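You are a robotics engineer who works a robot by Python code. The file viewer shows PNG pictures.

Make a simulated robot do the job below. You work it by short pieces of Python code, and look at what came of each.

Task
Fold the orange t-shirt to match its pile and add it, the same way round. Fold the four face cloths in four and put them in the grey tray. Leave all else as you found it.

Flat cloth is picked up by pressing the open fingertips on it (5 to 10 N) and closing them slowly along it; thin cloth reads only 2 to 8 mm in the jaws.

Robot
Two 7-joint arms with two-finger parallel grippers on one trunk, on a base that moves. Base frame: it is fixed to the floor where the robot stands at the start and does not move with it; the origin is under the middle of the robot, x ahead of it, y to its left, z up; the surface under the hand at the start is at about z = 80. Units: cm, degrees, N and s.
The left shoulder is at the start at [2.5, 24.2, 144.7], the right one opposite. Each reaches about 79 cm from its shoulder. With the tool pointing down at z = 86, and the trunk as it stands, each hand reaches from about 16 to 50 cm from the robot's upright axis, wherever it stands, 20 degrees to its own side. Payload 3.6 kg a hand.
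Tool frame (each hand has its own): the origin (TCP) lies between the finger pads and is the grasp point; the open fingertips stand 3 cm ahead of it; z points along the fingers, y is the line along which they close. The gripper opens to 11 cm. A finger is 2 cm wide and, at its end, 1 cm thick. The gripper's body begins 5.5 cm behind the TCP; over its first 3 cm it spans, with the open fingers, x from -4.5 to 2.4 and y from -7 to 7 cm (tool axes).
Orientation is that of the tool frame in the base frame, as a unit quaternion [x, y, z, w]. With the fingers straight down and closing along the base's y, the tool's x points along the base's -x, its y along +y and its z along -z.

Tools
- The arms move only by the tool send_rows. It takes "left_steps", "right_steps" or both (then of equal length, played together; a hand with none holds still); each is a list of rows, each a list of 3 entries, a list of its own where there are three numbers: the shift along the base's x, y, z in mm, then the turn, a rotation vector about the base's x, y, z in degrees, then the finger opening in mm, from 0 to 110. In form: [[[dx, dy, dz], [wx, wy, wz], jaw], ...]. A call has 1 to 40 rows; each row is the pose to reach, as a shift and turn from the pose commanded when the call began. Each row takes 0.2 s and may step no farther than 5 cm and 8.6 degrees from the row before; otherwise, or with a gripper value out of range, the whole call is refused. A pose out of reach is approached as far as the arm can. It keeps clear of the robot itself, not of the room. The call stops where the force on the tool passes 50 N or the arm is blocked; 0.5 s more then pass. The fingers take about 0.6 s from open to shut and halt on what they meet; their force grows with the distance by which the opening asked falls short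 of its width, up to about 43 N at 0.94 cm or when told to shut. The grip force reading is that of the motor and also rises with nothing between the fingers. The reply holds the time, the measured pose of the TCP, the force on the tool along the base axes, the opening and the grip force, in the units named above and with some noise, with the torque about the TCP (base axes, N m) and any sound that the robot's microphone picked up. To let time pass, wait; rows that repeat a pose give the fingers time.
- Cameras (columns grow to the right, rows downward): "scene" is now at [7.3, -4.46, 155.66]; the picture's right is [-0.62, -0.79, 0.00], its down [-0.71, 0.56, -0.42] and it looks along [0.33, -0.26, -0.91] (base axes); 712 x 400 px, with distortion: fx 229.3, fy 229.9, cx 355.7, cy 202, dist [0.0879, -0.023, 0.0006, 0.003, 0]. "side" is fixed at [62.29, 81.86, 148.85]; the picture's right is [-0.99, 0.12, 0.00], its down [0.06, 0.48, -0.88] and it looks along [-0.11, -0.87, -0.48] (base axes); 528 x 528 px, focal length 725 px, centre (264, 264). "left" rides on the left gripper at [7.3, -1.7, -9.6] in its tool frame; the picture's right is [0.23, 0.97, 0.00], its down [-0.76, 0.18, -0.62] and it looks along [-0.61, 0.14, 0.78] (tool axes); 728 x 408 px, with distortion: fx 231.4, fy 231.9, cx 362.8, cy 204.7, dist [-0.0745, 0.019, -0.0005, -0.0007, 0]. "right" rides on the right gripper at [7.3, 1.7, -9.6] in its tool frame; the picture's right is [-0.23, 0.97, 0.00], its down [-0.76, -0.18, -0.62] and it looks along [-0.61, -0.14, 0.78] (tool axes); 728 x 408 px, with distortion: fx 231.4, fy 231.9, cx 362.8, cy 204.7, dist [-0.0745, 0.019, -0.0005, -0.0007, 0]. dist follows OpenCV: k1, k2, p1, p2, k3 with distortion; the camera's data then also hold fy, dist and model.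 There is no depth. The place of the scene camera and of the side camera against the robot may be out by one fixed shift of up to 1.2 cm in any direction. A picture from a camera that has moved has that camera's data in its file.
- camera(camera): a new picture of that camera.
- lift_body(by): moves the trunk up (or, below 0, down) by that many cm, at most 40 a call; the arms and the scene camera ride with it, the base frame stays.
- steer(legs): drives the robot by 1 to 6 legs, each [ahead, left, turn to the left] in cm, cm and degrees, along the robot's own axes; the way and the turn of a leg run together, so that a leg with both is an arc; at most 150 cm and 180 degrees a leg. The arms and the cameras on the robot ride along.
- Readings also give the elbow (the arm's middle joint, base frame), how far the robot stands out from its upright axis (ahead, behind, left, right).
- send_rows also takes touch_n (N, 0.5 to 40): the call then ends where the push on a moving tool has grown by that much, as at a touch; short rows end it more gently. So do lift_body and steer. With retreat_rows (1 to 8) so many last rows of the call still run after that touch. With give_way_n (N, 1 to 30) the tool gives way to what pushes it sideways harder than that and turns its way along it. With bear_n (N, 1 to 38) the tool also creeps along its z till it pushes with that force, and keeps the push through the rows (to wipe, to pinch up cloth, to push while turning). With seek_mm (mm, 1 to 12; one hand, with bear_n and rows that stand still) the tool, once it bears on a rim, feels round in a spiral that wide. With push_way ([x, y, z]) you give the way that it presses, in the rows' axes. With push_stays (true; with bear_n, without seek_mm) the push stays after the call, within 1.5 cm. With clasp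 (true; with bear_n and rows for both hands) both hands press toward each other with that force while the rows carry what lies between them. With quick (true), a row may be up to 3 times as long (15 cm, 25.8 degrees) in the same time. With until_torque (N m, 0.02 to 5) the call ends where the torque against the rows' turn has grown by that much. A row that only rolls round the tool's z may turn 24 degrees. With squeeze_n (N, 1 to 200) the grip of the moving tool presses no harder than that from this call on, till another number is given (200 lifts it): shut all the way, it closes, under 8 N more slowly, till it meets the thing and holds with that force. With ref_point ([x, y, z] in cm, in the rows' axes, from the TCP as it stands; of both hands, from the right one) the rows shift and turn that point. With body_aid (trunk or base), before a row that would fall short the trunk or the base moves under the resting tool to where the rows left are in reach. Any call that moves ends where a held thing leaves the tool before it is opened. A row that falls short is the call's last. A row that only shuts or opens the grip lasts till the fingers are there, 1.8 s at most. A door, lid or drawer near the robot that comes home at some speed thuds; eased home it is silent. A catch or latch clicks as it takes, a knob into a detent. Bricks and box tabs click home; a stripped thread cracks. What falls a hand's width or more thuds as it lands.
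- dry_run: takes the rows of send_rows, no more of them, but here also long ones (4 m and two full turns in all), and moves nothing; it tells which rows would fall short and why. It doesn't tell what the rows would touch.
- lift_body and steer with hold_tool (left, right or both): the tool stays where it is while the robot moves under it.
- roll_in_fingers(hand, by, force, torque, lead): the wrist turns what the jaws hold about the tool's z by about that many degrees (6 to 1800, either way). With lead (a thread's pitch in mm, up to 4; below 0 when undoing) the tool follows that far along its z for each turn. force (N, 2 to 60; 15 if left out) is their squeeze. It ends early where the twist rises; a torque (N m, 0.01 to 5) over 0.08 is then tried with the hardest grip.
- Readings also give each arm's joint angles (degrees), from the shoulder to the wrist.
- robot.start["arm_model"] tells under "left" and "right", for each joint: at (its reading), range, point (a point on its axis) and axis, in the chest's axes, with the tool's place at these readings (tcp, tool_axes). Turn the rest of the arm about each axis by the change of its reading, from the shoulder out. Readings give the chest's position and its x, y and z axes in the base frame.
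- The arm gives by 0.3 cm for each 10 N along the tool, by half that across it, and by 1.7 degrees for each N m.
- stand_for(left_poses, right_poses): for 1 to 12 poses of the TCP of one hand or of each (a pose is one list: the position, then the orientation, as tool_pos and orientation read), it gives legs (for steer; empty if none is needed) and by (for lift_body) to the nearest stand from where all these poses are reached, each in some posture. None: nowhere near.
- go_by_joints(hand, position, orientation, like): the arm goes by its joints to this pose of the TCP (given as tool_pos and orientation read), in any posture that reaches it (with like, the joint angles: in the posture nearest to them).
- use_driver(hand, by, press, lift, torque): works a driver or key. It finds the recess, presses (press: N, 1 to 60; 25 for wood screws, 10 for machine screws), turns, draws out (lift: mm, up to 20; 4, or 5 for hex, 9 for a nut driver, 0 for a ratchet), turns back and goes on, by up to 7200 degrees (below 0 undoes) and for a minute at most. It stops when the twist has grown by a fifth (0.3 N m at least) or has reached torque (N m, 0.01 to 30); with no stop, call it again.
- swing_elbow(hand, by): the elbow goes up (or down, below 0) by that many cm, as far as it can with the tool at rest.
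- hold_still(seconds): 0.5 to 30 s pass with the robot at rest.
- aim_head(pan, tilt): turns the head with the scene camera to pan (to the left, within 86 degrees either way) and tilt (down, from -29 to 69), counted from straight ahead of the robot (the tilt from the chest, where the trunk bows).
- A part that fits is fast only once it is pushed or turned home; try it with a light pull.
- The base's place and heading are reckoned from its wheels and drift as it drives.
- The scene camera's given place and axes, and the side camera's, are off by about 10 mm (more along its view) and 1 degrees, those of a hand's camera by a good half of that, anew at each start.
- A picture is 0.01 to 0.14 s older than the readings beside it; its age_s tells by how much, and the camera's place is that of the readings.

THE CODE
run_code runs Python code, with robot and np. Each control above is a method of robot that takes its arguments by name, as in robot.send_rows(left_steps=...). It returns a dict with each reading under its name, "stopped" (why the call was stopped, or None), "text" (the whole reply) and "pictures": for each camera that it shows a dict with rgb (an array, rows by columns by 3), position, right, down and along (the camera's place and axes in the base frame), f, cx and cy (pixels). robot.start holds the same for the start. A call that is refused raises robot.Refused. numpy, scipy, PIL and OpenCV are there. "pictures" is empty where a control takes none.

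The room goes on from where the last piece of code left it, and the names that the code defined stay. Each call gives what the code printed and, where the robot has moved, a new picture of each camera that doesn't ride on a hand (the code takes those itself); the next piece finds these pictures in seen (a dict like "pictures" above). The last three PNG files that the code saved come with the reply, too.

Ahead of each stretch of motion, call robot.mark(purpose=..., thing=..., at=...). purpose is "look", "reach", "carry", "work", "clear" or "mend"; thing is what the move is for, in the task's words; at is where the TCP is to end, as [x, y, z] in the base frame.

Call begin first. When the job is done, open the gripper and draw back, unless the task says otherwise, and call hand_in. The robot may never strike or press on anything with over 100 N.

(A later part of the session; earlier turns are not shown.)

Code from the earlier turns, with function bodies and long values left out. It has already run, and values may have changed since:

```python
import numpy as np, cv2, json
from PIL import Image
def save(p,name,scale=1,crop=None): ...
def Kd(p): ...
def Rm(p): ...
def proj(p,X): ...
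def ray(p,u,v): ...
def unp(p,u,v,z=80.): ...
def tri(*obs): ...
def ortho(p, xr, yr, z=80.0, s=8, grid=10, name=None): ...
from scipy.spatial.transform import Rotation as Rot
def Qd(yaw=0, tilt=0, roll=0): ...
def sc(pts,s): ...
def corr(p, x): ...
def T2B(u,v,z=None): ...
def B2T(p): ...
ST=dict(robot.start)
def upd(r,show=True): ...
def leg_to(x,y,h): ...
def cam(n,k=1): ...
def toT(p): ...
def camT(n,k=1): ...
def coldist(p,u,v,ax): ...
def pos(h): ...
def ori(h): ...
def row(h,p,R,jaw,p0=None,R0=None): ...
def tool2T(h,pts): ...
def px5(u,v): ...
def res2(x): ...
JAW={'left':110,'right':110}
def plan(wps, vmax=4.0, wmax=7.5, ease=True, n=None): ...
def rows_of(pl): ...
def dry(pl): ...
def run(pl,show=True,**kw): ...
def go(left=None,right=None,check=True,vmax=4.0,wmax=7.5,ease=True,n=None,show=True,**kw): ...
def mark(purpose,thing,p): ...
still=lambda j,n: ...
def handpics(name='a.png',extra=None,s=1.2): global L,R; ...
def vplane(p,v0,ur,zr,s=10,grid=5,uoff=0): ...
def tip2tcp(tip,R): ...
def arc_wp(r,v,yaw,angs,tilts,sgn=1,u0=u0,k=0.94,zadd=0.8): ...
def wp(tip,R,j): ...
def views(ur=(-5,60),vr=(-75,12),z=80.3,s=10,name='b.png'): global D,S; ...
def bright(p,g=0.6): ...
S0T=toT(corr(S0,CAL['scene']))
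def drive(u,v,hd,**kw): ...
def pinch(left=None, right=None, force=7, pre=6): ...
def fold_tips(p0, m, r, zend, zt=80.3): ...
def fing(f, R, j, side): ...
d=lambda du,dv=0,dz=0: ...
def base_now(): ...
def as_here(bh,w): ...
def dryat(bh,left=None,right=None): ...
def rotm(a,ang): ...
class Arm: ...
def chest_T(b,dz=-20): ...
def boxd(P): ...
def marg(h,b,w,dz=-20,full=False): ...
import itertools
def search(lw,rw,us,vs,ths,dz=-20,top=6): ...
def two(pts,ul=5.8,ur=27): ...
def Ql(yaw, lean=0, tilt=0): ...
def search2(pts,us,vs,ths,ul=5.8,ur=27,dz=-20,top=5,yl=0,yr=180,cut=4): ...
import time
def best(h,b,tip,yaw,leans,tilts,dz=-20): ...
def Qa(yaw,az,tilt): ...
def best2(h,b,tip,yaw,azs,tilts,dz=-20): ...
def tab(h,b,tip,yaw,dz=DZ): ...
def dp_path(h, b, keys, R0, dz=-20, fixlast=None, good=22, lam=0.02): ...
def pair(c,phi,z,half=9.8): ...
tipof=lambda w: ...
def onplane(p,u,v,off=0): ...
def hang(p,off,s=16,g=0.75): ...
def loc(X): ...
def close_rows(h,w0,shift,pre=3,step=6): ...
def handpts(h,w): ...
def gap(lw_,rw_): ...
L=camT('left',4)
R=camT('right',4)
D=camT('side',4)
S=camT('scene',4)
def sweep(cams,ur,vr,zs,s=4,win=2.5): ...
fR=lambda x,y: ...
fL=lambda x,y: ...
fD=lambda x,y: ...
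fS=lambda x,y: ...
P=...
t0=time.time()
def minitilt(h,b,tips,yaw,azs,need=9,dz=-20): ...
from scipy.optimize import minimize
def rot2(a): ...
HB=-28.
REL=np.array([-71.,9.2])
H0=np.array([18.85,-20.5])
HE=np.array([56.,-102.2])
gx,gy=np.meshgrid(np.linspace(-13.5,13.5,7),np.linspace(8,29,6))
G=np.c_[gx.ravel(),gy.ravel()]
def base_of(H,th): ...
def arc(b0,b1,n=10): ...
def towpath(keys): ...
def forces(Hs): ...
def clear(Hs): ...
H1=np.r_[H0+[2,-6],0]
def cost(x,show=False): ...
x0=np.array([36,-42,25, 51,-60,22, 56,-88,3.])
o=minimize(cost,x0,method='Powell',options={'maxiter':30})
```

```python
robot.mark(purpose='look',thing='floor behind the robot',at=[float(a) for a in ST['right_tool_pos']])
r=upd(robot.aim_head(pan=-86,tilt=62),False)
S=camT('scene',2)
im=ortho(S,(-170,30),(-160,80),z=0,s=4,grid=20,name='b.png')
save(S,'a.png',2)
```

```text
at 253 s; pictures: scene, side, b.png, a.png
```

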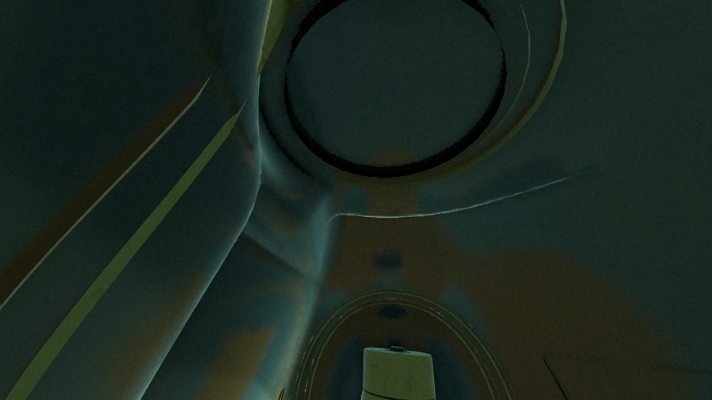

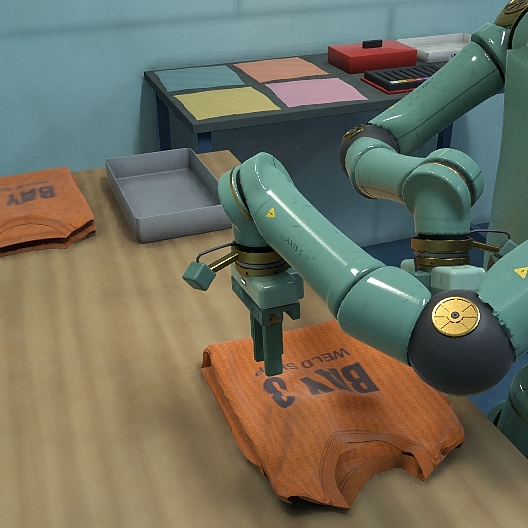

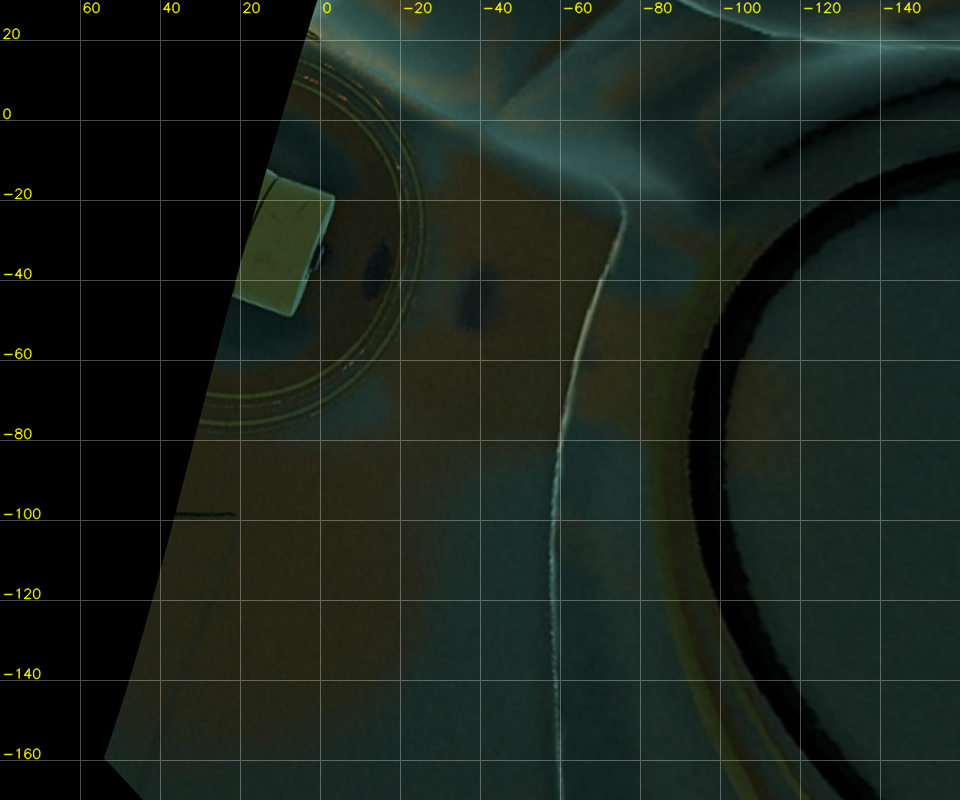

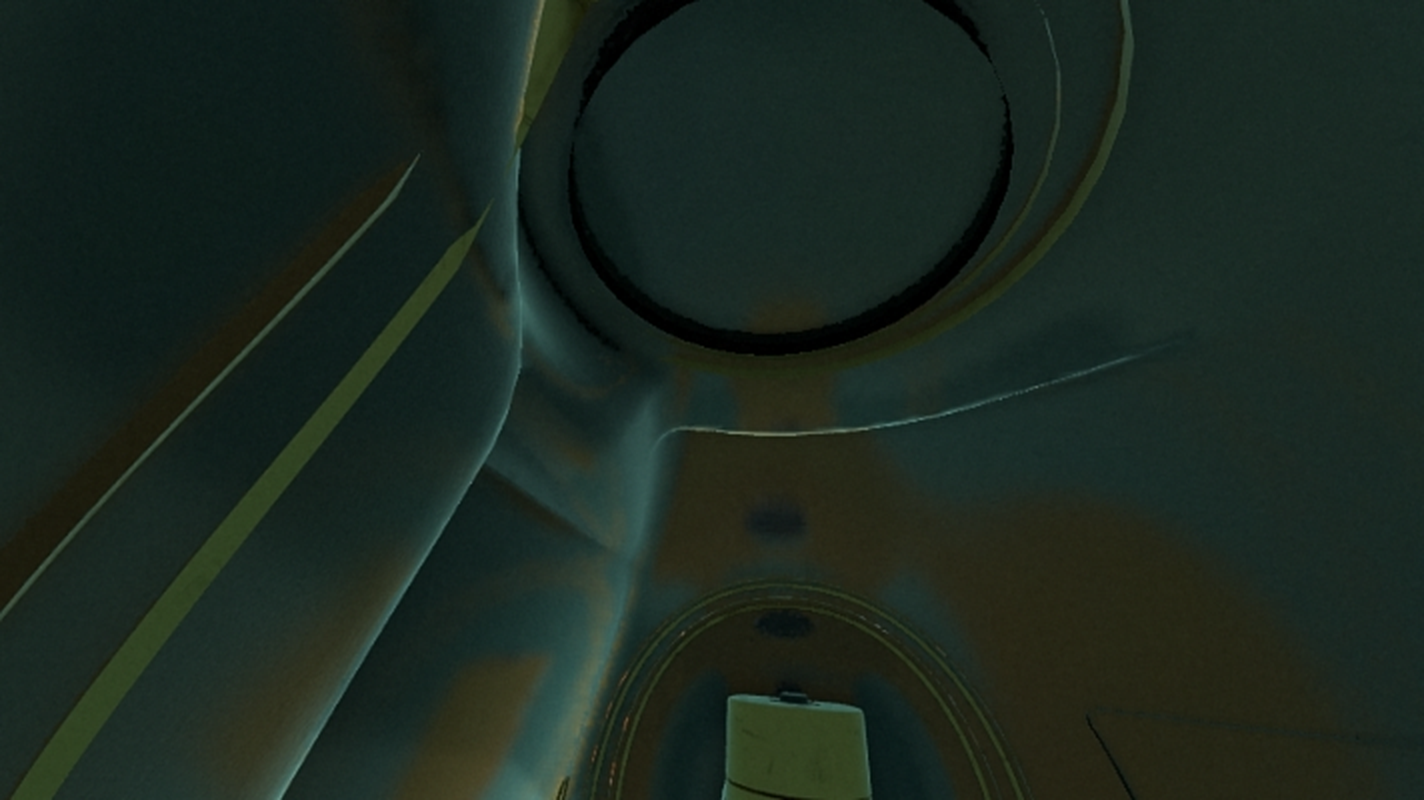

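```python
r=upd(robot.aim_head(pan=10,tilt=42),False)
pics={k:v for k,v in list(globals().items()) if isinstance(v,dict) and 'rgb' in v and 'along' in v}
for k,v in pics.items(): print(k,np.round(v['position']),np.round(v['along'],2),v['rgb'].shape)
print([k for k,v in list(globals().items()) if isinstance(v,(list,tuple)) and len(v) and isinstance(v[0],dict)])
import os; print(os.listdir('.'))
```

```text
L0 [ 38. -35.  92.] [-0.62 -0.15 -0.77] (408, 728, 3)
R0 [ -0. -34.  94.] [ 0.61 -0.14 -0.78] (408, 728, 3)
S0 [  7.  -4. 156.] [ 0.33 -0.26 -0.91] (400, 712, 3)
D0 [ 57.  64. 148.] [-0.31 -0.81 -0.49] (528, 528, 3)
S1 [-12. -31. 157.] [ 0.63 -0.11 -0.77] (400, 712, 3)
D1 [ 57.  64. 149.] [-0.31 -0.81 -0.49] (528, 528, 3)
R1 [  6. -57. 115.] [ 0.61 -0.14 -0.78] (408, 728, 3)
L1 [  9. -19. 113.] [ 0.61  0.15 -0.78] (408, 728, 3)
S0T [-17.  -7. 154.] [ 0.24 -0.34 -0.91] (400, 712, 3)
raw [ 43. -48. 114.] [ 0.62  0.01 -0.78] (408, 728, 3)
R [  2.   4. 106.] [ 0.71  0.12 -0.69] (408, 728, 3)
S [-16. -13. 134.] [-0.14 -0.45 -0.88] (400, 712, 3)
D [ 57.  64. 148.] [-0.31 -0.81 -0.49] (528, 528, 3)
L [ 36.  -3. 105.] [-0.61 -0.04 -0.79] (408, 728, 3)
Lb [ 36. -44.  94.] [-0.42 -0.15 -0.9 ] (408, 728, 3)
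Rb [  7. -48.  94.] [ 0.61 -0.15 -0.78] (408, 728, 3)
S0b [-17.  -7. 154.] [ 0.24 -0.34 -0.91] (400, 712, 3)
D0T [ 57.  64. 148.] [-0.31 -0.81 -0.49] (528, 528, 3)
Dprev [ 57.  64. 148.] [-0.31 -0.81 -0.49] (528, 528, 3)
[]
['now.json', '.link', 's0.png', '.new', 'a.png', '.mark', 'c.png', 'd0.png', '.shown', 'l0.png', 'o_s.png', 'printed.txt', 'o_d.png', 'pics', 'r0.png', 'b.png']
at 255 s; pictures: scene, side
```

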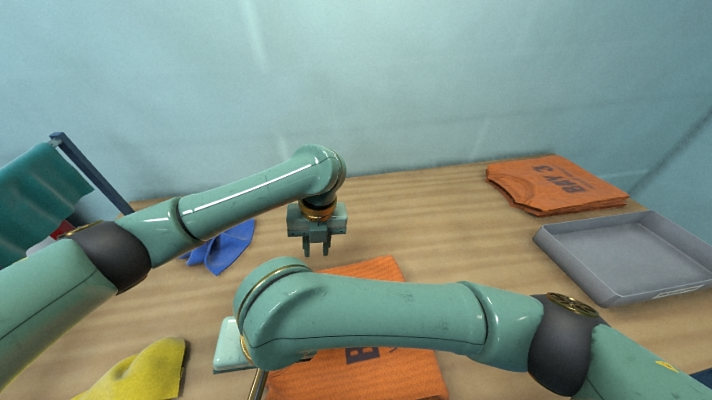

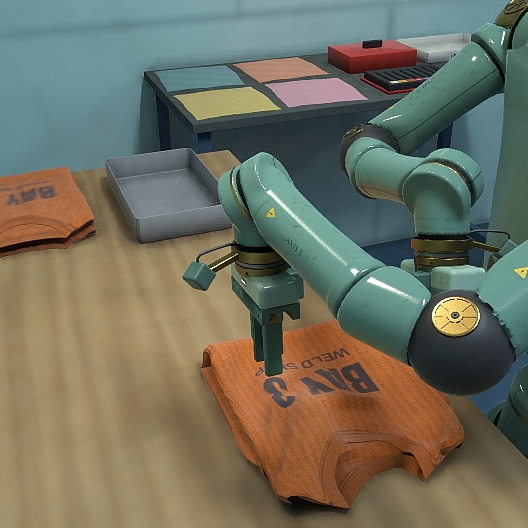

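```python
a=ortho(S0T,(-150,30),(-140,80),z=0,s=3,grid=20); b_=ortho(D,(-150,30),(-140,80),z=0,s=3,grid=20); c_=ortho(L,(-150,30),(-140,80),z=0,s=3,grid=20)
Image.fromarray(np.hstack([a,b_,c_])).save('b.png')
save(S0T,'a.png',2)
```

```text
at 255 s; pictures: b.png, a.png
```

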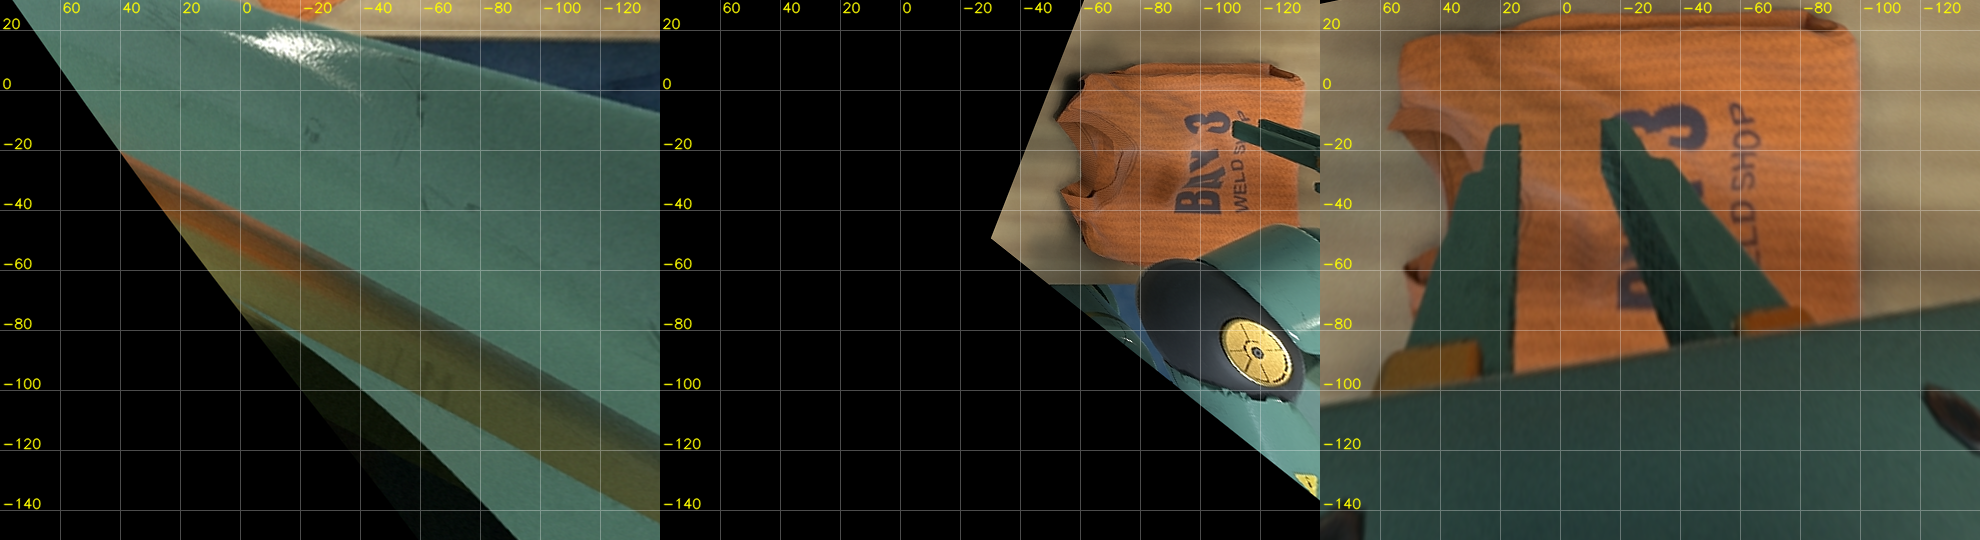

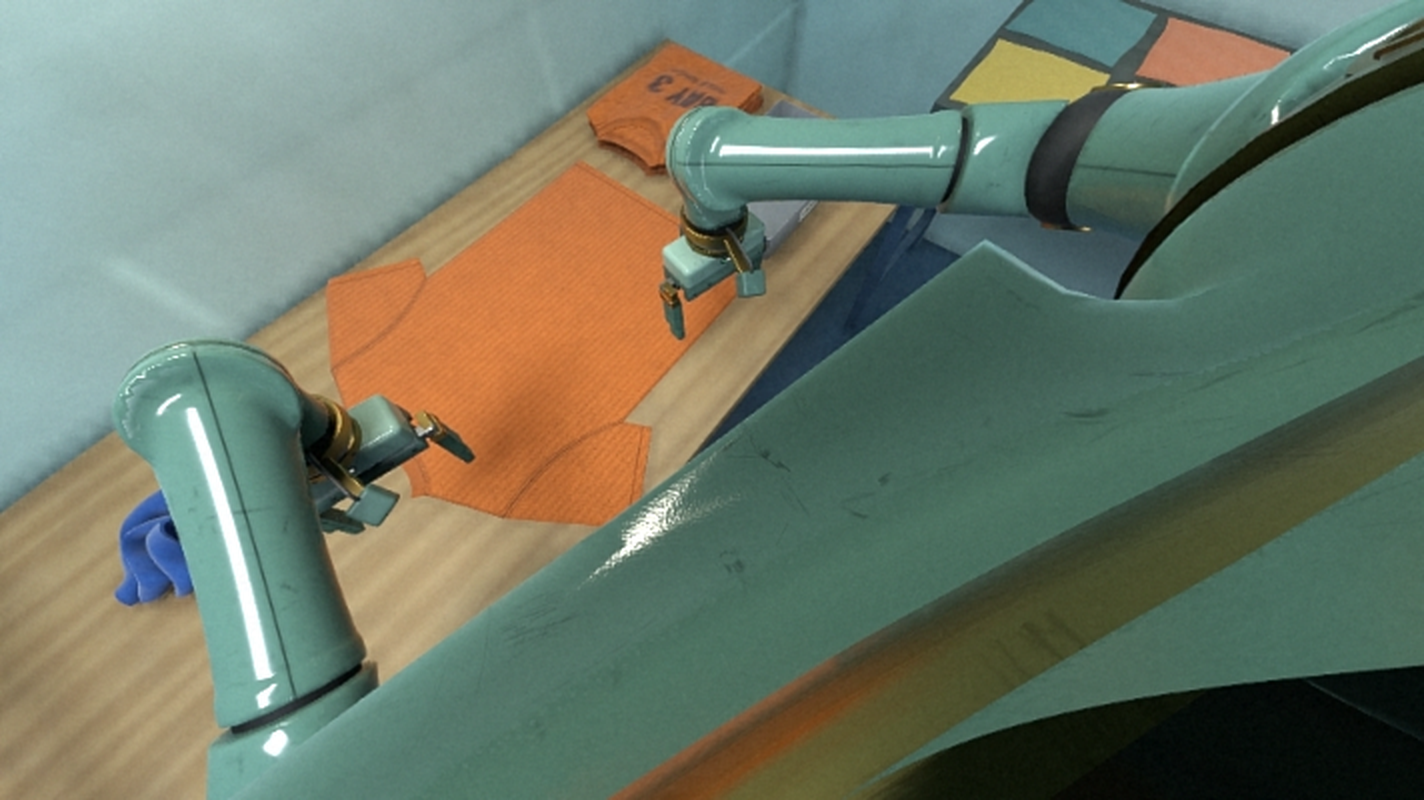

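```python
RLf=Qa(180,-25,45); RRf=Qa(0,15,42)
def grips(H,th):
    a=H+rot2(th)@np.array([8.2,0]); c=H+rot2(th)@np.array([-10.3,0]); return a,c
BE=(-15,-93,-28)
for z in(88,85): print('end',z,marg('left',BE,wp([64.2,-102.2,z],RLf,0),-22,True),marg('right',BE,wp([45.7,-102.2,z],RRf,0),-22,True),round(gap(wp([64.2,-102.2,z],RLf,0),wp([45.7,-102.2,z],RRf,0)),1))
for d in([2,-6],[4,-7],[5,-8]):
    B1=base_of(H0+d,0); print(d,B1)
    for t in(30,35,40,45):
        print('  ',t,[round(marg('left',B1,wp([27,v,80.9],Qd(0,t,180),0),-22)) for v in(-22.6,-20.5)],[round(marg('right',B1,wp([8.5,v,80.9],Qd(0,t,0),0),-22)) for v in(-22.6,-20.5)])
print(np.round((Qd(0,40,180)*Qa(180,0,40).inv()).as_rotvec(),3))
```

```text
end 88 (np.float64(16.20582250907833), array([  51.,    9.,   -9.,   53.,   25.,  -61., -132.]), array([ 24.7, -81.8, 102.7]), np.float64(56.2)) (np.float64(9.84456526572086), array([ 73., -13., -92.,  51.,  60., -48.,  63.]), array([   7.7, -121.2,  110.9]), np.float64(56.7)) 4.1
end 85 (np.float64(11.872629066653843), array([  51.,    9.,  -10.,   47.,   23.,  -54., -134.]), array([ 24.6, -82. , 102.7]), np.float64(57.3)) (np.float64(7.611690534203291), array([ 70., -15., -92.,  44.,  57., -44.,  59.]), array([   7.3, -119.6,  109.4]), np.float64(57.8)) 4.1
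[2, -6] [-50.15 -17.3  -28.  ]
   30 [3, 7] [-5, -8]
   35 [7, 10] [-13, -4]
   40 [10, 13] [-5, -12]
   45 [12, 16] [-2, -7]
[4, -7] [-48.15 -18.3  -28.  ]
   30 [12, 15] [-9, -2]
   35 [15, 18] [-4, -9]
   40 [18, 21] [-1, -5]
   45 [20, 23] [2, -3]
[5, -8] [-47.15 -19.3  -28.  ]
   30 [16, 20] [-7, -14]
   35 [20, 23] [-3, -8]
   40 [23, 26] [0, -5]
   45 [25, 28] [2, -2]
[0. 0. 0.]
at 255 s; pictures: none, as the robot has not moved
```

```python
for d in([4,-5],[5,-4],[6,-4],[6,-2]):
    B1=base_of(H0+d,0); print(d,B1)
    for t in(35,45):
        print('  ',t,'L',[(y,min(round(marg('left',B1,wp([27,v,80.9],Qd(y,t,180),0),-22)) for v in(-22.6,-20.5))) for y in(0,-10)],'R',[(y,min(round(marg('right',B1,wp([8.5,v,80.9],Qd(y,t,0),0),-22)) for v in(-22.6,-20.5))) for y in(0,10,15,20)])
print('end')
for z in(88,85):
  for t in(40,45,50):
    print(z,t,[(y,round(marg('left',BE,wp([64.2,-102.2,z],Qd(y,t,180),0),-22))) for y in(-10,-15,-20,-25)],[(y,round(marg('right',BE,wp([45.7,-102.2,z],Qd(y,t,0),0),-22))) for y in(5,10,15,20)])
```

```text
[4, -5] [-48.15 -16.3  -28.  ]
   35 L [(0, 12), (-10, 15)] R [(0, -4), (10, 0), (15, 1), (20, 2)]
   45 L [(0, 17), (-10, 21)] R [(0, 1), (10, 6), (15, 7), (20, 9)]
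[5, -4] [-47.15 -15.3  -28.  ]
   35 L [(0, 13), (-10, 16)] R [(0, 1), (10, 4), (15, 6), (20, 7)]
   45 L [(0, 18), (-10, 22)] R [(0, 5), (10, 9), (15, 11), (20, 12)]
[6, -4] [-46.15 -15.3  -28.  ]
   35 L [(0, 16), (-10, 20)] R [(0, 3), (10, 7), (15, 8), (20, 9)]
   45 L [(0, 21), (-10, 25)] R [(0, 7), (10, 11), (15, 13), (20, 14)]
[6, -2] [-46.15 -13.3  -28.  ]
   35 L [(0, 13), (-10, 16)] R [(0, 7), (10, 10), (15, 11), (20, 12)]
   45 L [(0, 17), (-10, 22)] R [(0, 11), (10, 14), (15, 16), (20, 17)]
end
88 40 [(-10, 11), (-15, 12), (-20, 12), (-25, 13)] [(5, 6), (10, 7), (15, 9), (20, 9)]
88 45 [(-10, 14), (-15, 15), (-20, 16), (-25, 16)] [(5, 9), (10, 10), (15, 12), (20, 12)]
88 50 [(-10, 17), (-15, 18), (-20, 19), (-25, 19)] [(5, 11), (10, 12), (15, 14), (20, 15)]
85 40 [(-10, 7), (-15, 8), (-20, 8), (-25, 9)] [(5, 3), (10, 5), (15, 6), (20, 7)]
85 45 [(-10, 10), (-15, 11), (-20, 12), (-25, 12)] [(5, 6), (10, 8), (15, 9), (20, 10)]
85 50 [(-10, 12), (-15, 13), (-20, 14), (-25, 14)] [(5, 9), (10, 10), (15, 12), (20, 13)]
at 255 s; pictures: none, as the robot has not moved
```

```python
RLf=Qd(-10,45,180); RRf=Qd(10,45,0)
mark('reach','orange t-shirt',[25,-22.5,88])
r=drive(-46.5,-15.5,-28)
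print(r['text'][:300] if r.get('stopped') else '')
r=upd(robot.lift_body(by=-2))
print(base_now())
views((-10,75),(-115,20),z=80.7,s=6)
```

```text
leg [-19.3 -21.9  -8.8]
t 257.3 stopped None
  left T [  3.48 -22.99  95.94] F [-0.6, 1.1, 1.7] w 2.88 g 0.1 elb [ -1.5   2.7 110.8] q [64.5, 28.0, -64.6, 94.7, 114.7, -139.0, -49.7]
  right T [-13.57 -12.06  96.43] F [-0.4, -0.5, 0.1] w 2.99 g 0.1 elb [-26.6 -44.9 107.8] q [61.7, -7.3, -84.1, 102.5, 84.3, -101.7, 115.5]
  base [-17.84, -20.2, -13.8] [-46.  -15.1] chest [-14.2, -20.89, 124.74] [0.9673, -0.2333, -0.0991] out [57.0, 30.0, 44.0, 30.0]

t 258.2 stopped None
  left T [  3.46 -23.    93.95] F [-0.6, 1.0, 1.6] w 2.88 g 0.1 elb [  1.2   3.2 114.6] q [79.4, 31.9, -84.4, 96.1, 114.1, -118.0, -56.9]
  right T [-13.6  -12.02  94.45] F [-0.4, -0.5, -0.3] w 2.99 g 0.0 elb [-23.3 -46.6 112. ] q [76.8, -7.5, -95.2, 103.2, 86.3, -85.3, 118.2]
  base [-17.81, -20.17, -13.7] [-46.  -15.1] chest [-13.72, -21.03, 122.76] [0.9659, -0.2327, -0.1134] out [57.0, 30.0, 45.0, 30.0]
[-45.96654112 -15.10715547 -28.1       ]
at 258 s; pictures: scene, side, b.png
```

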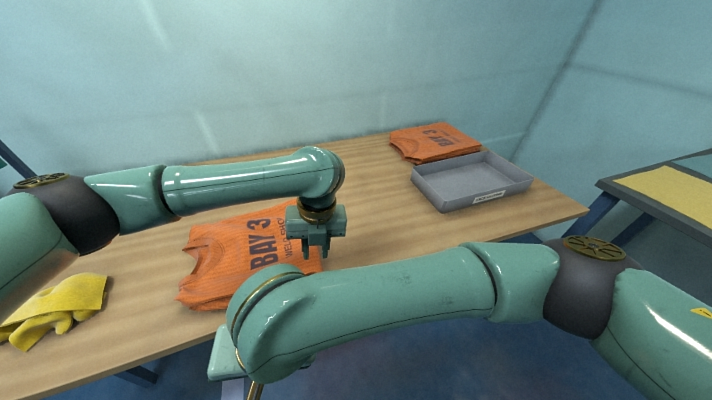

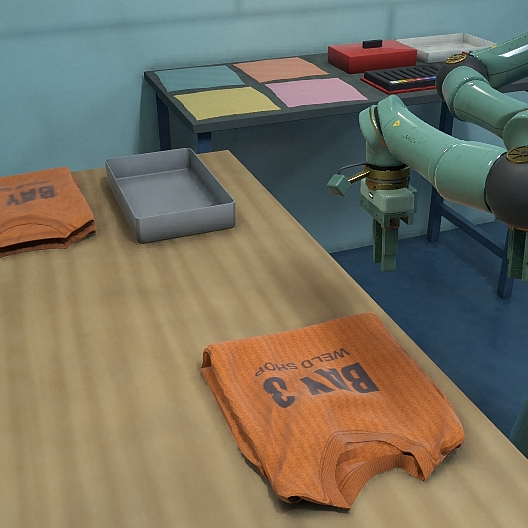

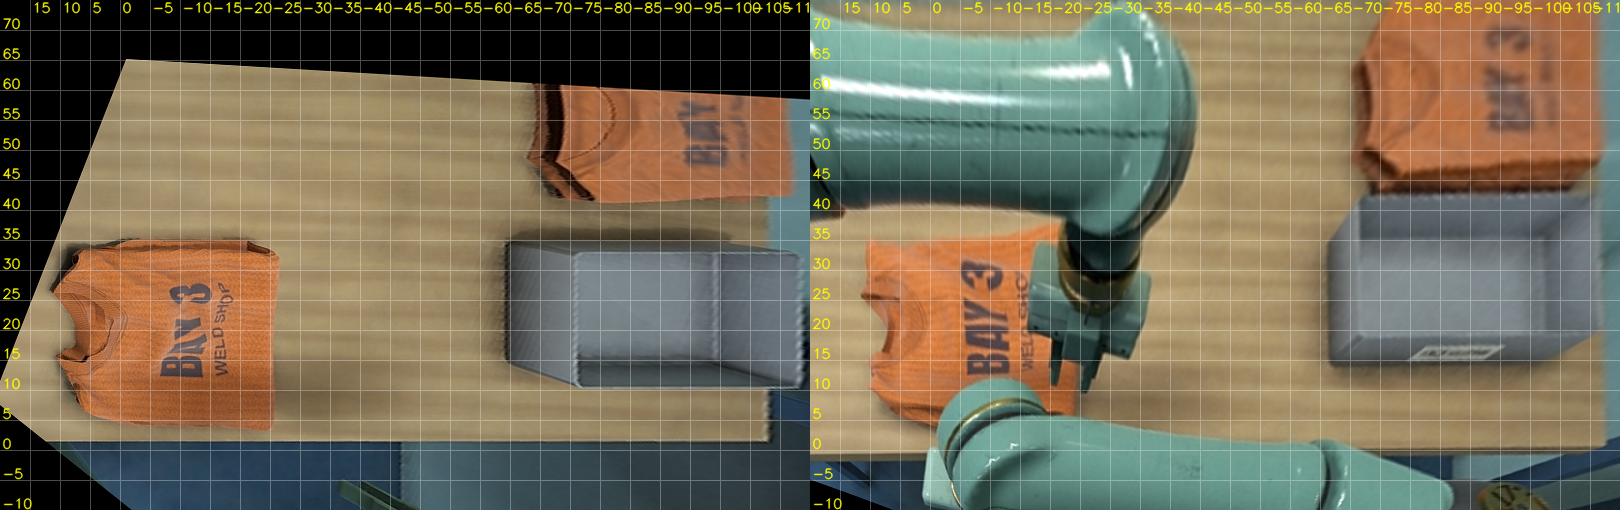

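```python
b=base_now()
lw=[wp([16,-23,91],Qd(-5,22,180),40),wp([27,-22.7,86],RLf,46)]
rw=[wp([-2,-18,91],Qa(5,35,32),40),wp([8.5,-22.7,86],RRf,46)]
print([round(gap(a,c),1) for a,c in zip(lw,rw)],[round(marg('right',b,w,-22)) for w in rw],[round(marg('left',b,w,-22)) for w in lw])
r=go(left=lw,right=rw,vmax=4)
L=camT('left',2); R=camT('right',2)
a=ortho(L,(-2,42),(-40,0),z=81.5,s=18,grid=5); b_=ortho(R,(-2,42),(-40,0),z=81.5,s=18,grid=5)
Image.fromarray(np.hstack([a,b_])).save('c.png')
handpics('a.png')
```

```text
[np.float64(7.5), np.float64(2.8)] [23, 17] [54, 34]
t 261.2 stopped None
  left T [ 24.87 -22.42  88.13] F [-1.0, 0.9, 1.0] w 4.58 g 0.0 elb [ -0.7   4.9 109.3] q [67.0, 33.1, -80.4, 73.8, 42.2, -69.0, -84.3]
  right T [  6.4  -23.11  88.11] F [-0.4, -1.2, -0.3] w 4.58 g 0.0 elb [-24.7 -47.  108.9] q [70.9, -5.5, -98.7, 73.9, 42.1, -59.7, 80.3]
  base [-17.81, -20.18, -13.7] [-46.  -15.1] chest [-13.67, -21.04, 122.75] [0.9658, -0.2327, -0.114] out [70.0, 30.0, 46.0, 30.0]
   {"left joints allow a turn about the tool's z of": [120.0, -270.0], "right joints allow a turn about the tool's z of": [130.0, -290.0]}
at 261 s; pictures: scene, side, c.png, a.png
```

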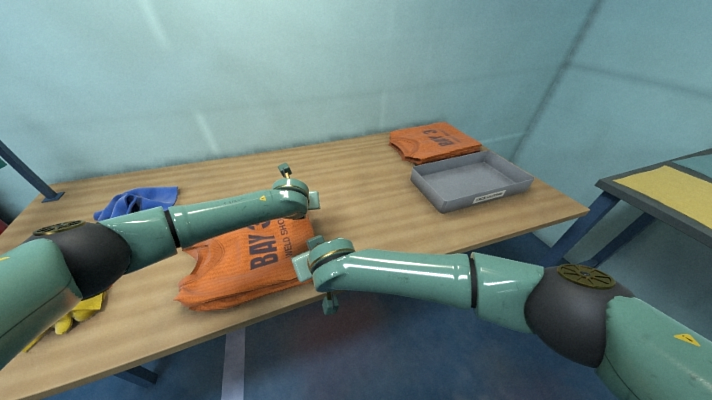

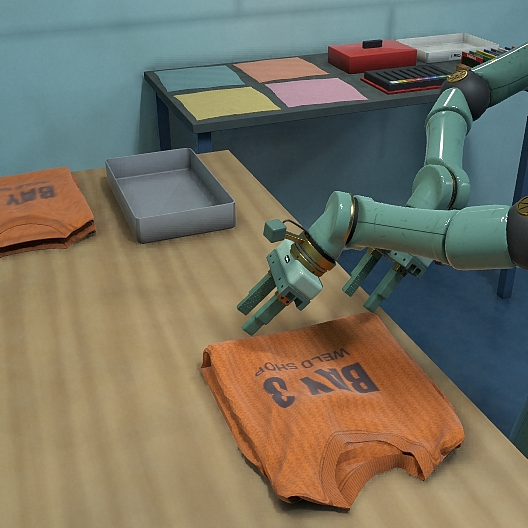

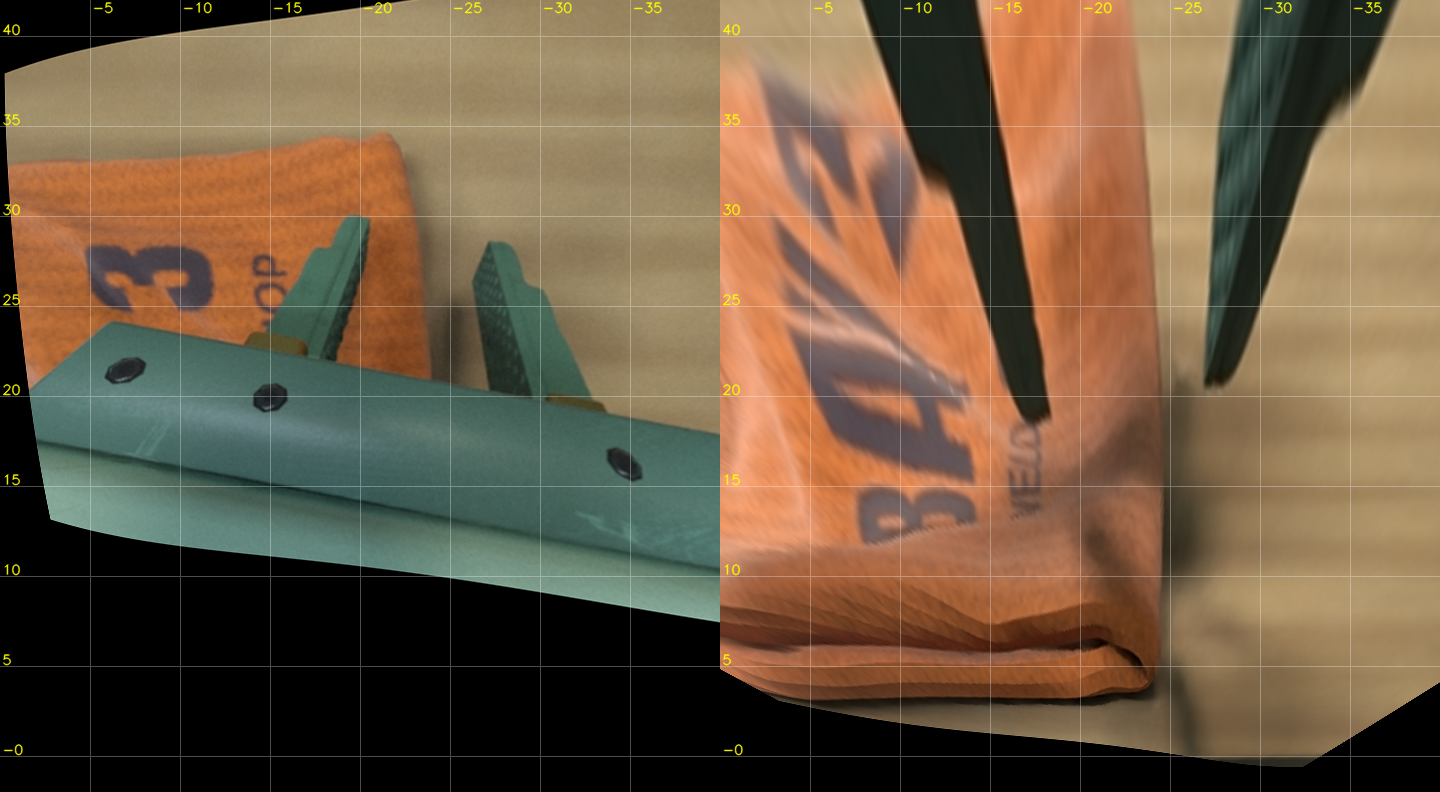

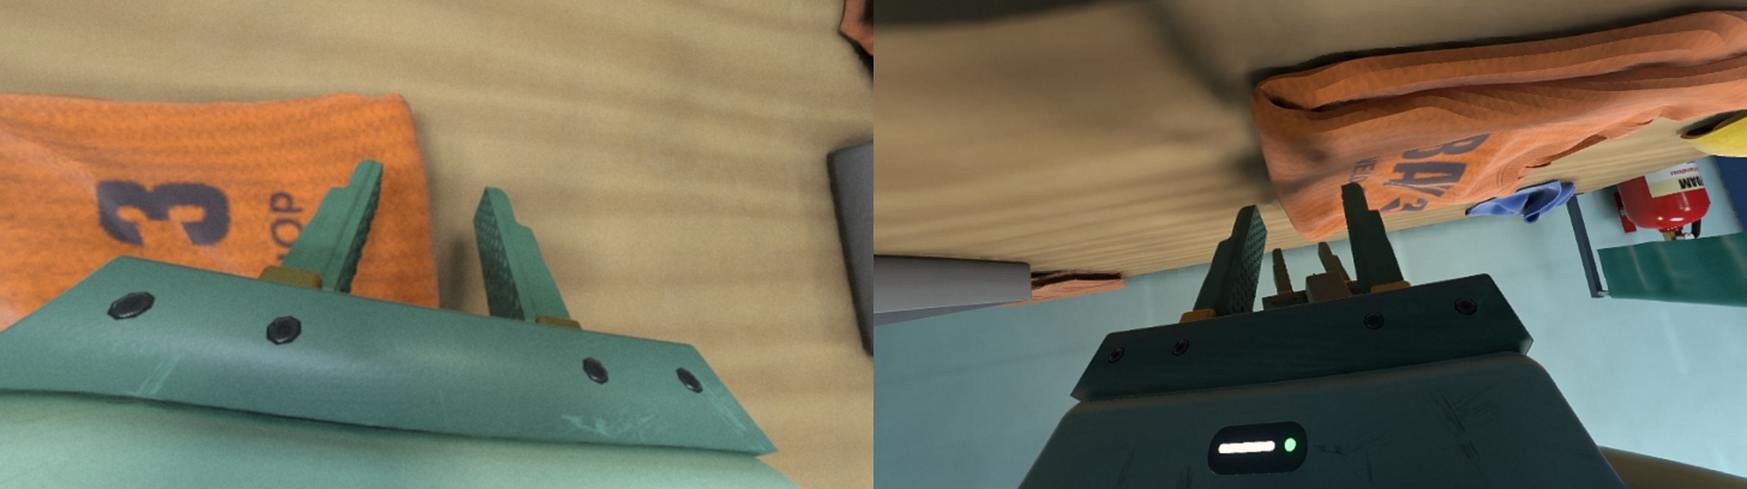

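```python
lean=Rot.from_euler('x',2,degrees=True); RLp=lean*RLf; RRp=lean*RRf
lw=[wp([27,-22.1,82.0],RLp,50)]; rw=[wp([8.6,-22.9,82.2],RRp,50)]
mark('reach','orange t-shirt',list(lw[0][0]))
r=go(left=lw,right=rw,vmax=2.5,show=False)
L0=camT('left'); R0=camT('right')
def pinch2(left=None,right=None,force=7,pre=5,step=6,**kw):
    rows={h:close_rows(h,*a,pre=0,step=step) for h,a in(('left',left),('right',right)) if a}
    n=max(len(v) for v in rows.values())+pre
    k={h+'_steps':[[[0,0,0],[0,0,0],float((left if h=='left' else right)[0])]]*(n-len(v))+v for h,v in rows.items()}
    r=upd(robot.send_rows(**k,bear_n=force,**kw))
    for h in rows: JAW[h]=0
    return r
r=pinch2((50,[0.38,2.15,0]),(50,[-0.38,2.15,0]),force=7,pre=6,step=5,push_way=[0,0,-1])
handpics('a.png',extra=[L0,R0])
D=camT('side',2); save(D,'b.png',5,crop=(180,260,440,440))
```

```text
t 271.6 stopped None
  left T [ 25.14 -19.76  83.28] F [-1.5, -0.7, 7.3] w 0.69 g 23.2 elb [ -1.7   5.2 107.6] q [63.1, 32.7, -82.1, 68.1, 36.1, -62.6, -84.1]
  right T [  6.13 -21.43  83.49] F [1.3, -2.9, 7.2] w 0.83 g 22.6 elb [-25.8 -44.4 105.8] q [63.9, -8.9, -98.9, 65.1, 33.4, -52.1, 79.9]
  base [-17.81, -20.18, -13.8] [-46.  -15.1] chest [-13.79, -21.1, 122.75] [0.966, -0.2327, -0.1129] out [68.0, 30.0, 46.0, 30.0]
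   {'left_mean force': [-1.79, -0.65, 6.96], 'right_mean force': [1.33, -2.71, 7.0], "left joints allow a turn about the tool's z of": [120.0, -340.0], "right joints allow a turn about the tool's z of": [100.0, -290.0]}
at 277 s; pictures: scene, side, a.png, b.png
```

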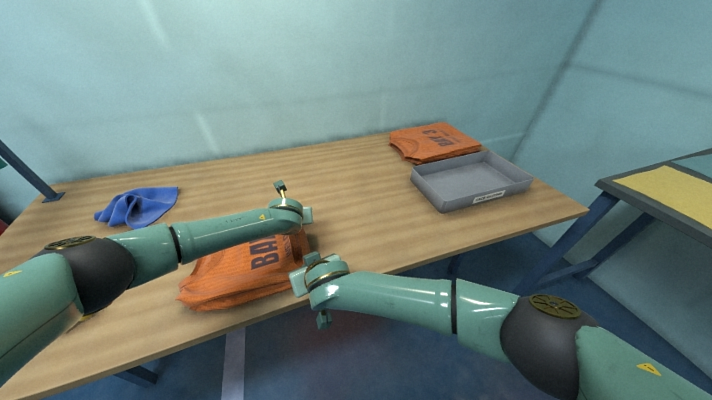

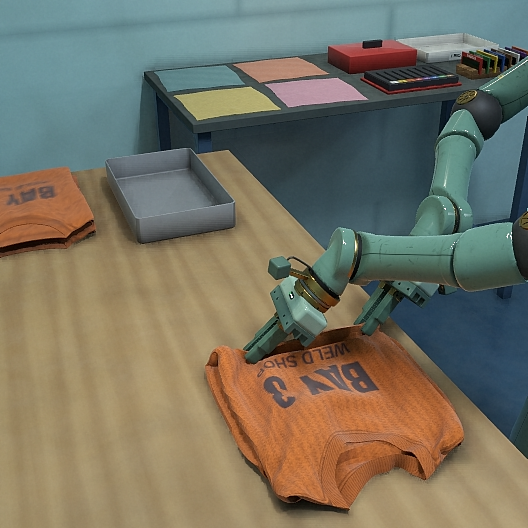

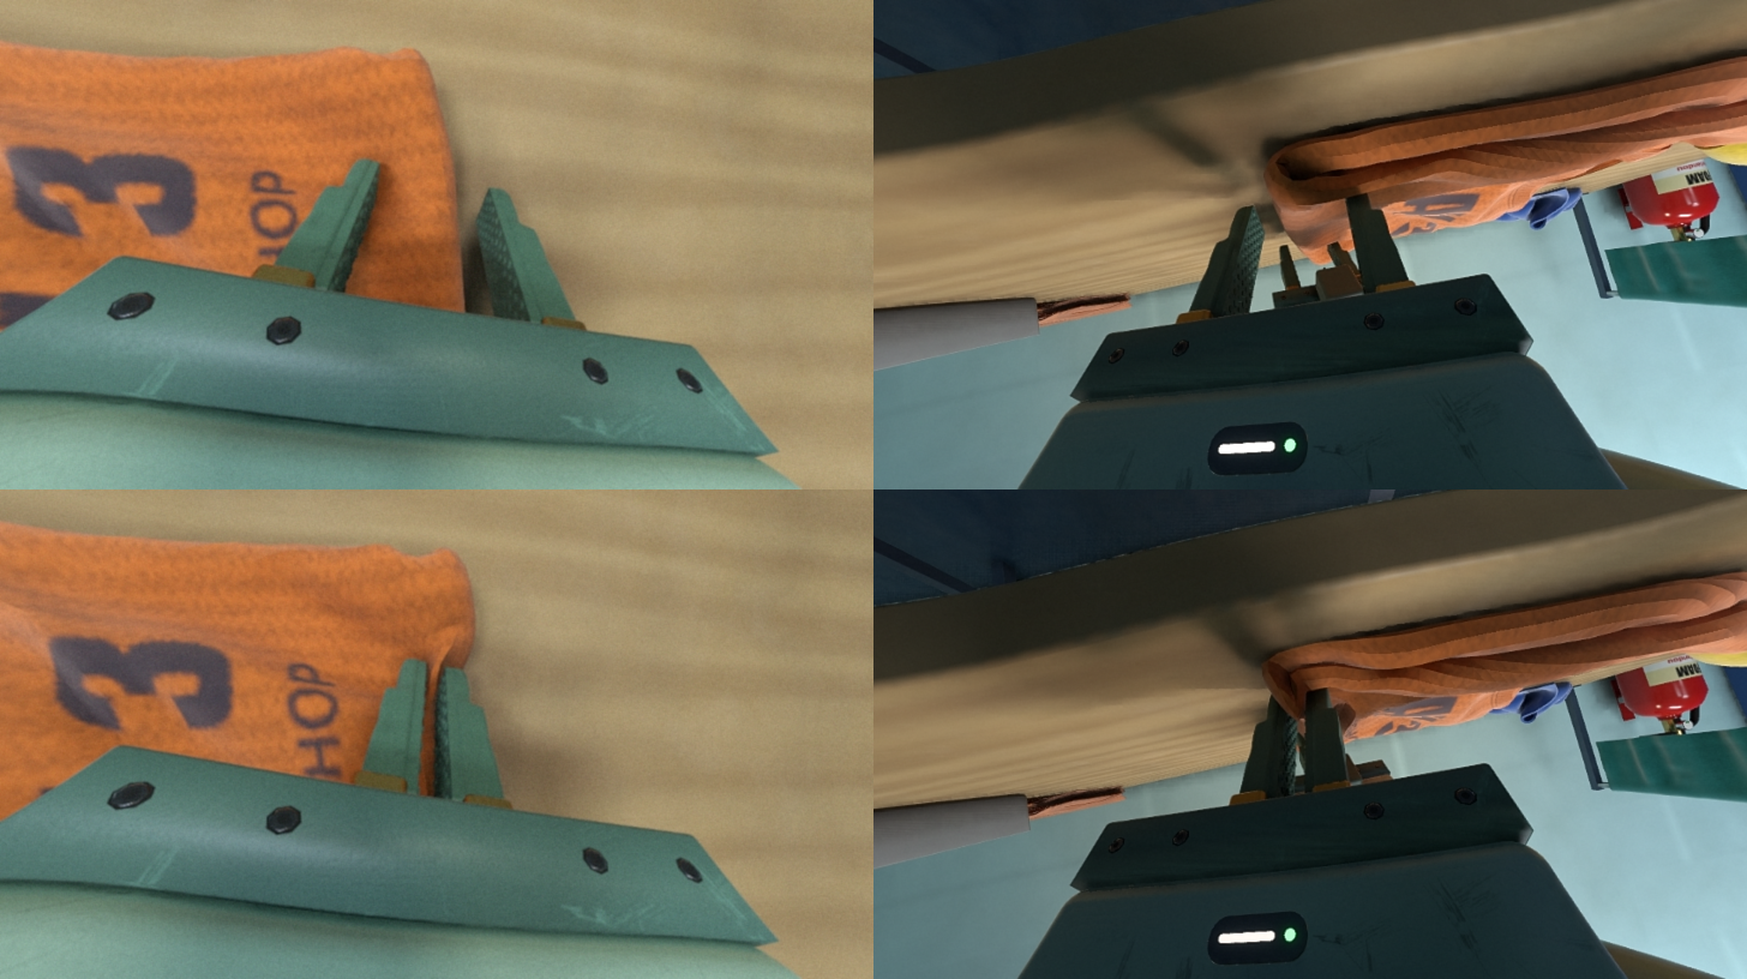

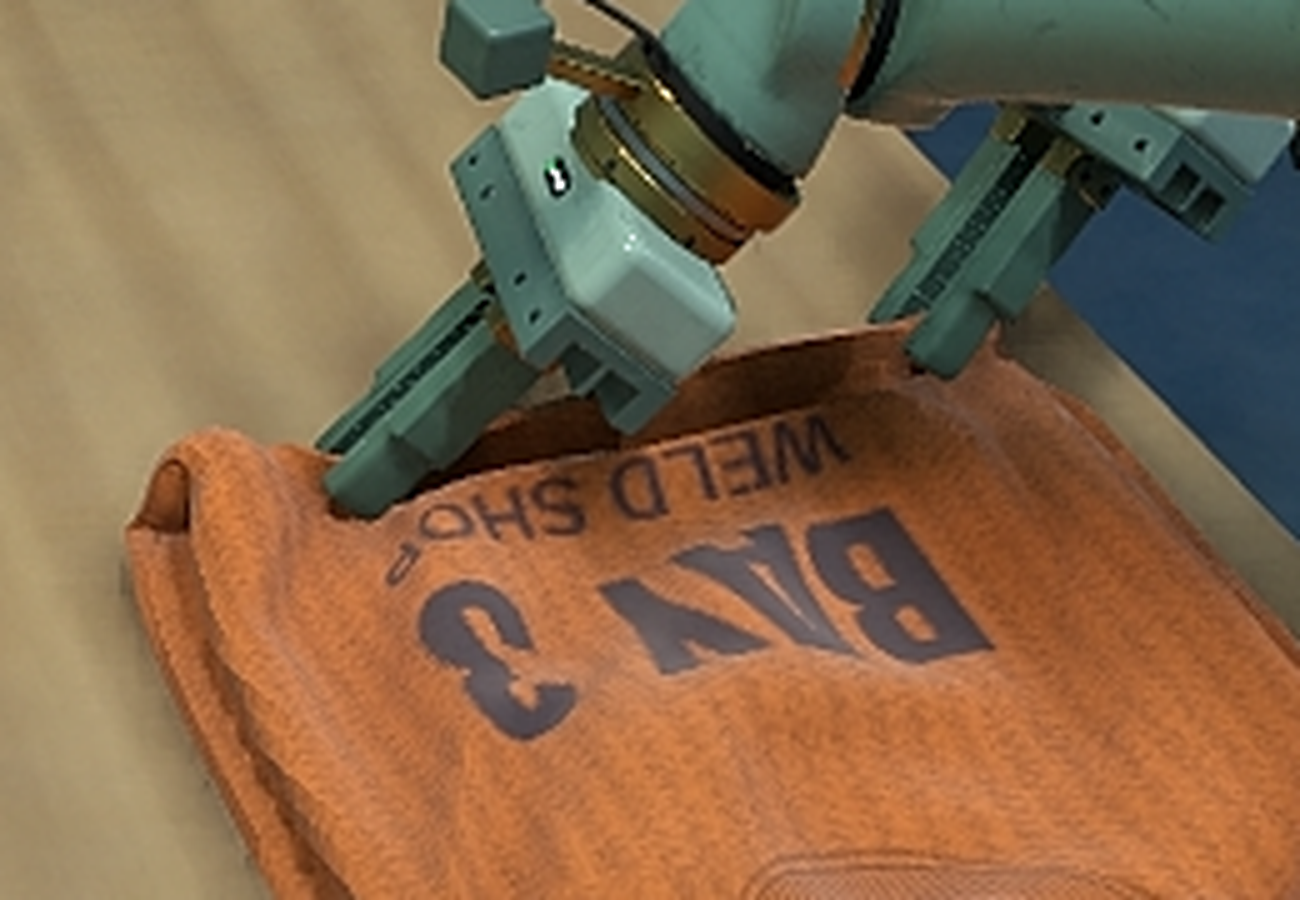

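```python
tl=tipof((pos('left'),ori('left'),0)); tr=tipof((pos('right'),ori('right'),0)); print(tl,tr)
H0=np.array([18.4,-20.5]); OL=tl[:2]-H0; OR=tr[:2]-H0; print(OL,OR)
b=base_now(); H1=np.r_[b[:2]-REL,0]; print(H1)
def hands(H,z,th=0):
    Rz=Rot.from_euler('z',th,degrees=True)
    return wp(np.r_[H+rot2(th)@OL,z],Rz*RLf,0),wp(np.r_[H+rot2(th)@OR,z+0.2],Rz*RRf,0)
ws=[hands(H0+[1,-1.2],84),hands(H0+[3.5,-2.6],86.5),hands(H1[:2],87.5)]
print([round(marg('left',b,w[0],-22)) for w in ws],[round(marg('right',b,w[1],-22)) for w in ws])
mark('carry','orange t-shirt',[62.7,-102,87.5])
r=go(left=[w[0] for w in ws],right=[w[1] for w in ws],vmax=1.8)
handpics('a.png')
D=camT('side',2); save(D,'b.png',4,crop=(150,220,500,528))
```

```text
[ 27.24644134 -20.04118727  81.16183086] [  8.23435625 -20.99001979  81.400459  ]
[8.84644134 0.45881273] [-10.16564375  -0.49001979]
[ 25.03097198 -24.3168413    0.        ]
[30, 23, 12] [15, 14, 10]
t 279.7 stopped None
  left T [ 31.89 -23.37  89.35] F [-2.5, 0.6, 0.8] w 0.69 g 22.7 elb [ -0.4  -0.7 110.9] q [72.4, 23.4, -79.7, 47.8, 47.5, -55.0, -102.4]
  right T [ 12.77 -24.94  89.45] F [1.0, -1.1, -0.5] w 0.76 g 20.9 elb [-23.1 -43.6 110.7] q [73.6, -12.6, -95.9, 53.2, 51.4, -47.6, 62.0]
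  base [-17.81, -20.18, -13.7] [-46.  -15.1] chest [-13.67, -21.04, 122.77] [0.9659, -0.2328, -0.1136] out [76.0, 30.0, 41.0, 30.0]
   {"left joints allow a turn about the tool's z of": [80.0, -340.0], "right joints allow a turn about the tool's z of": [140.0, -260.0]}
at 280 s; pictures: scene, side, a.png, b.png
```

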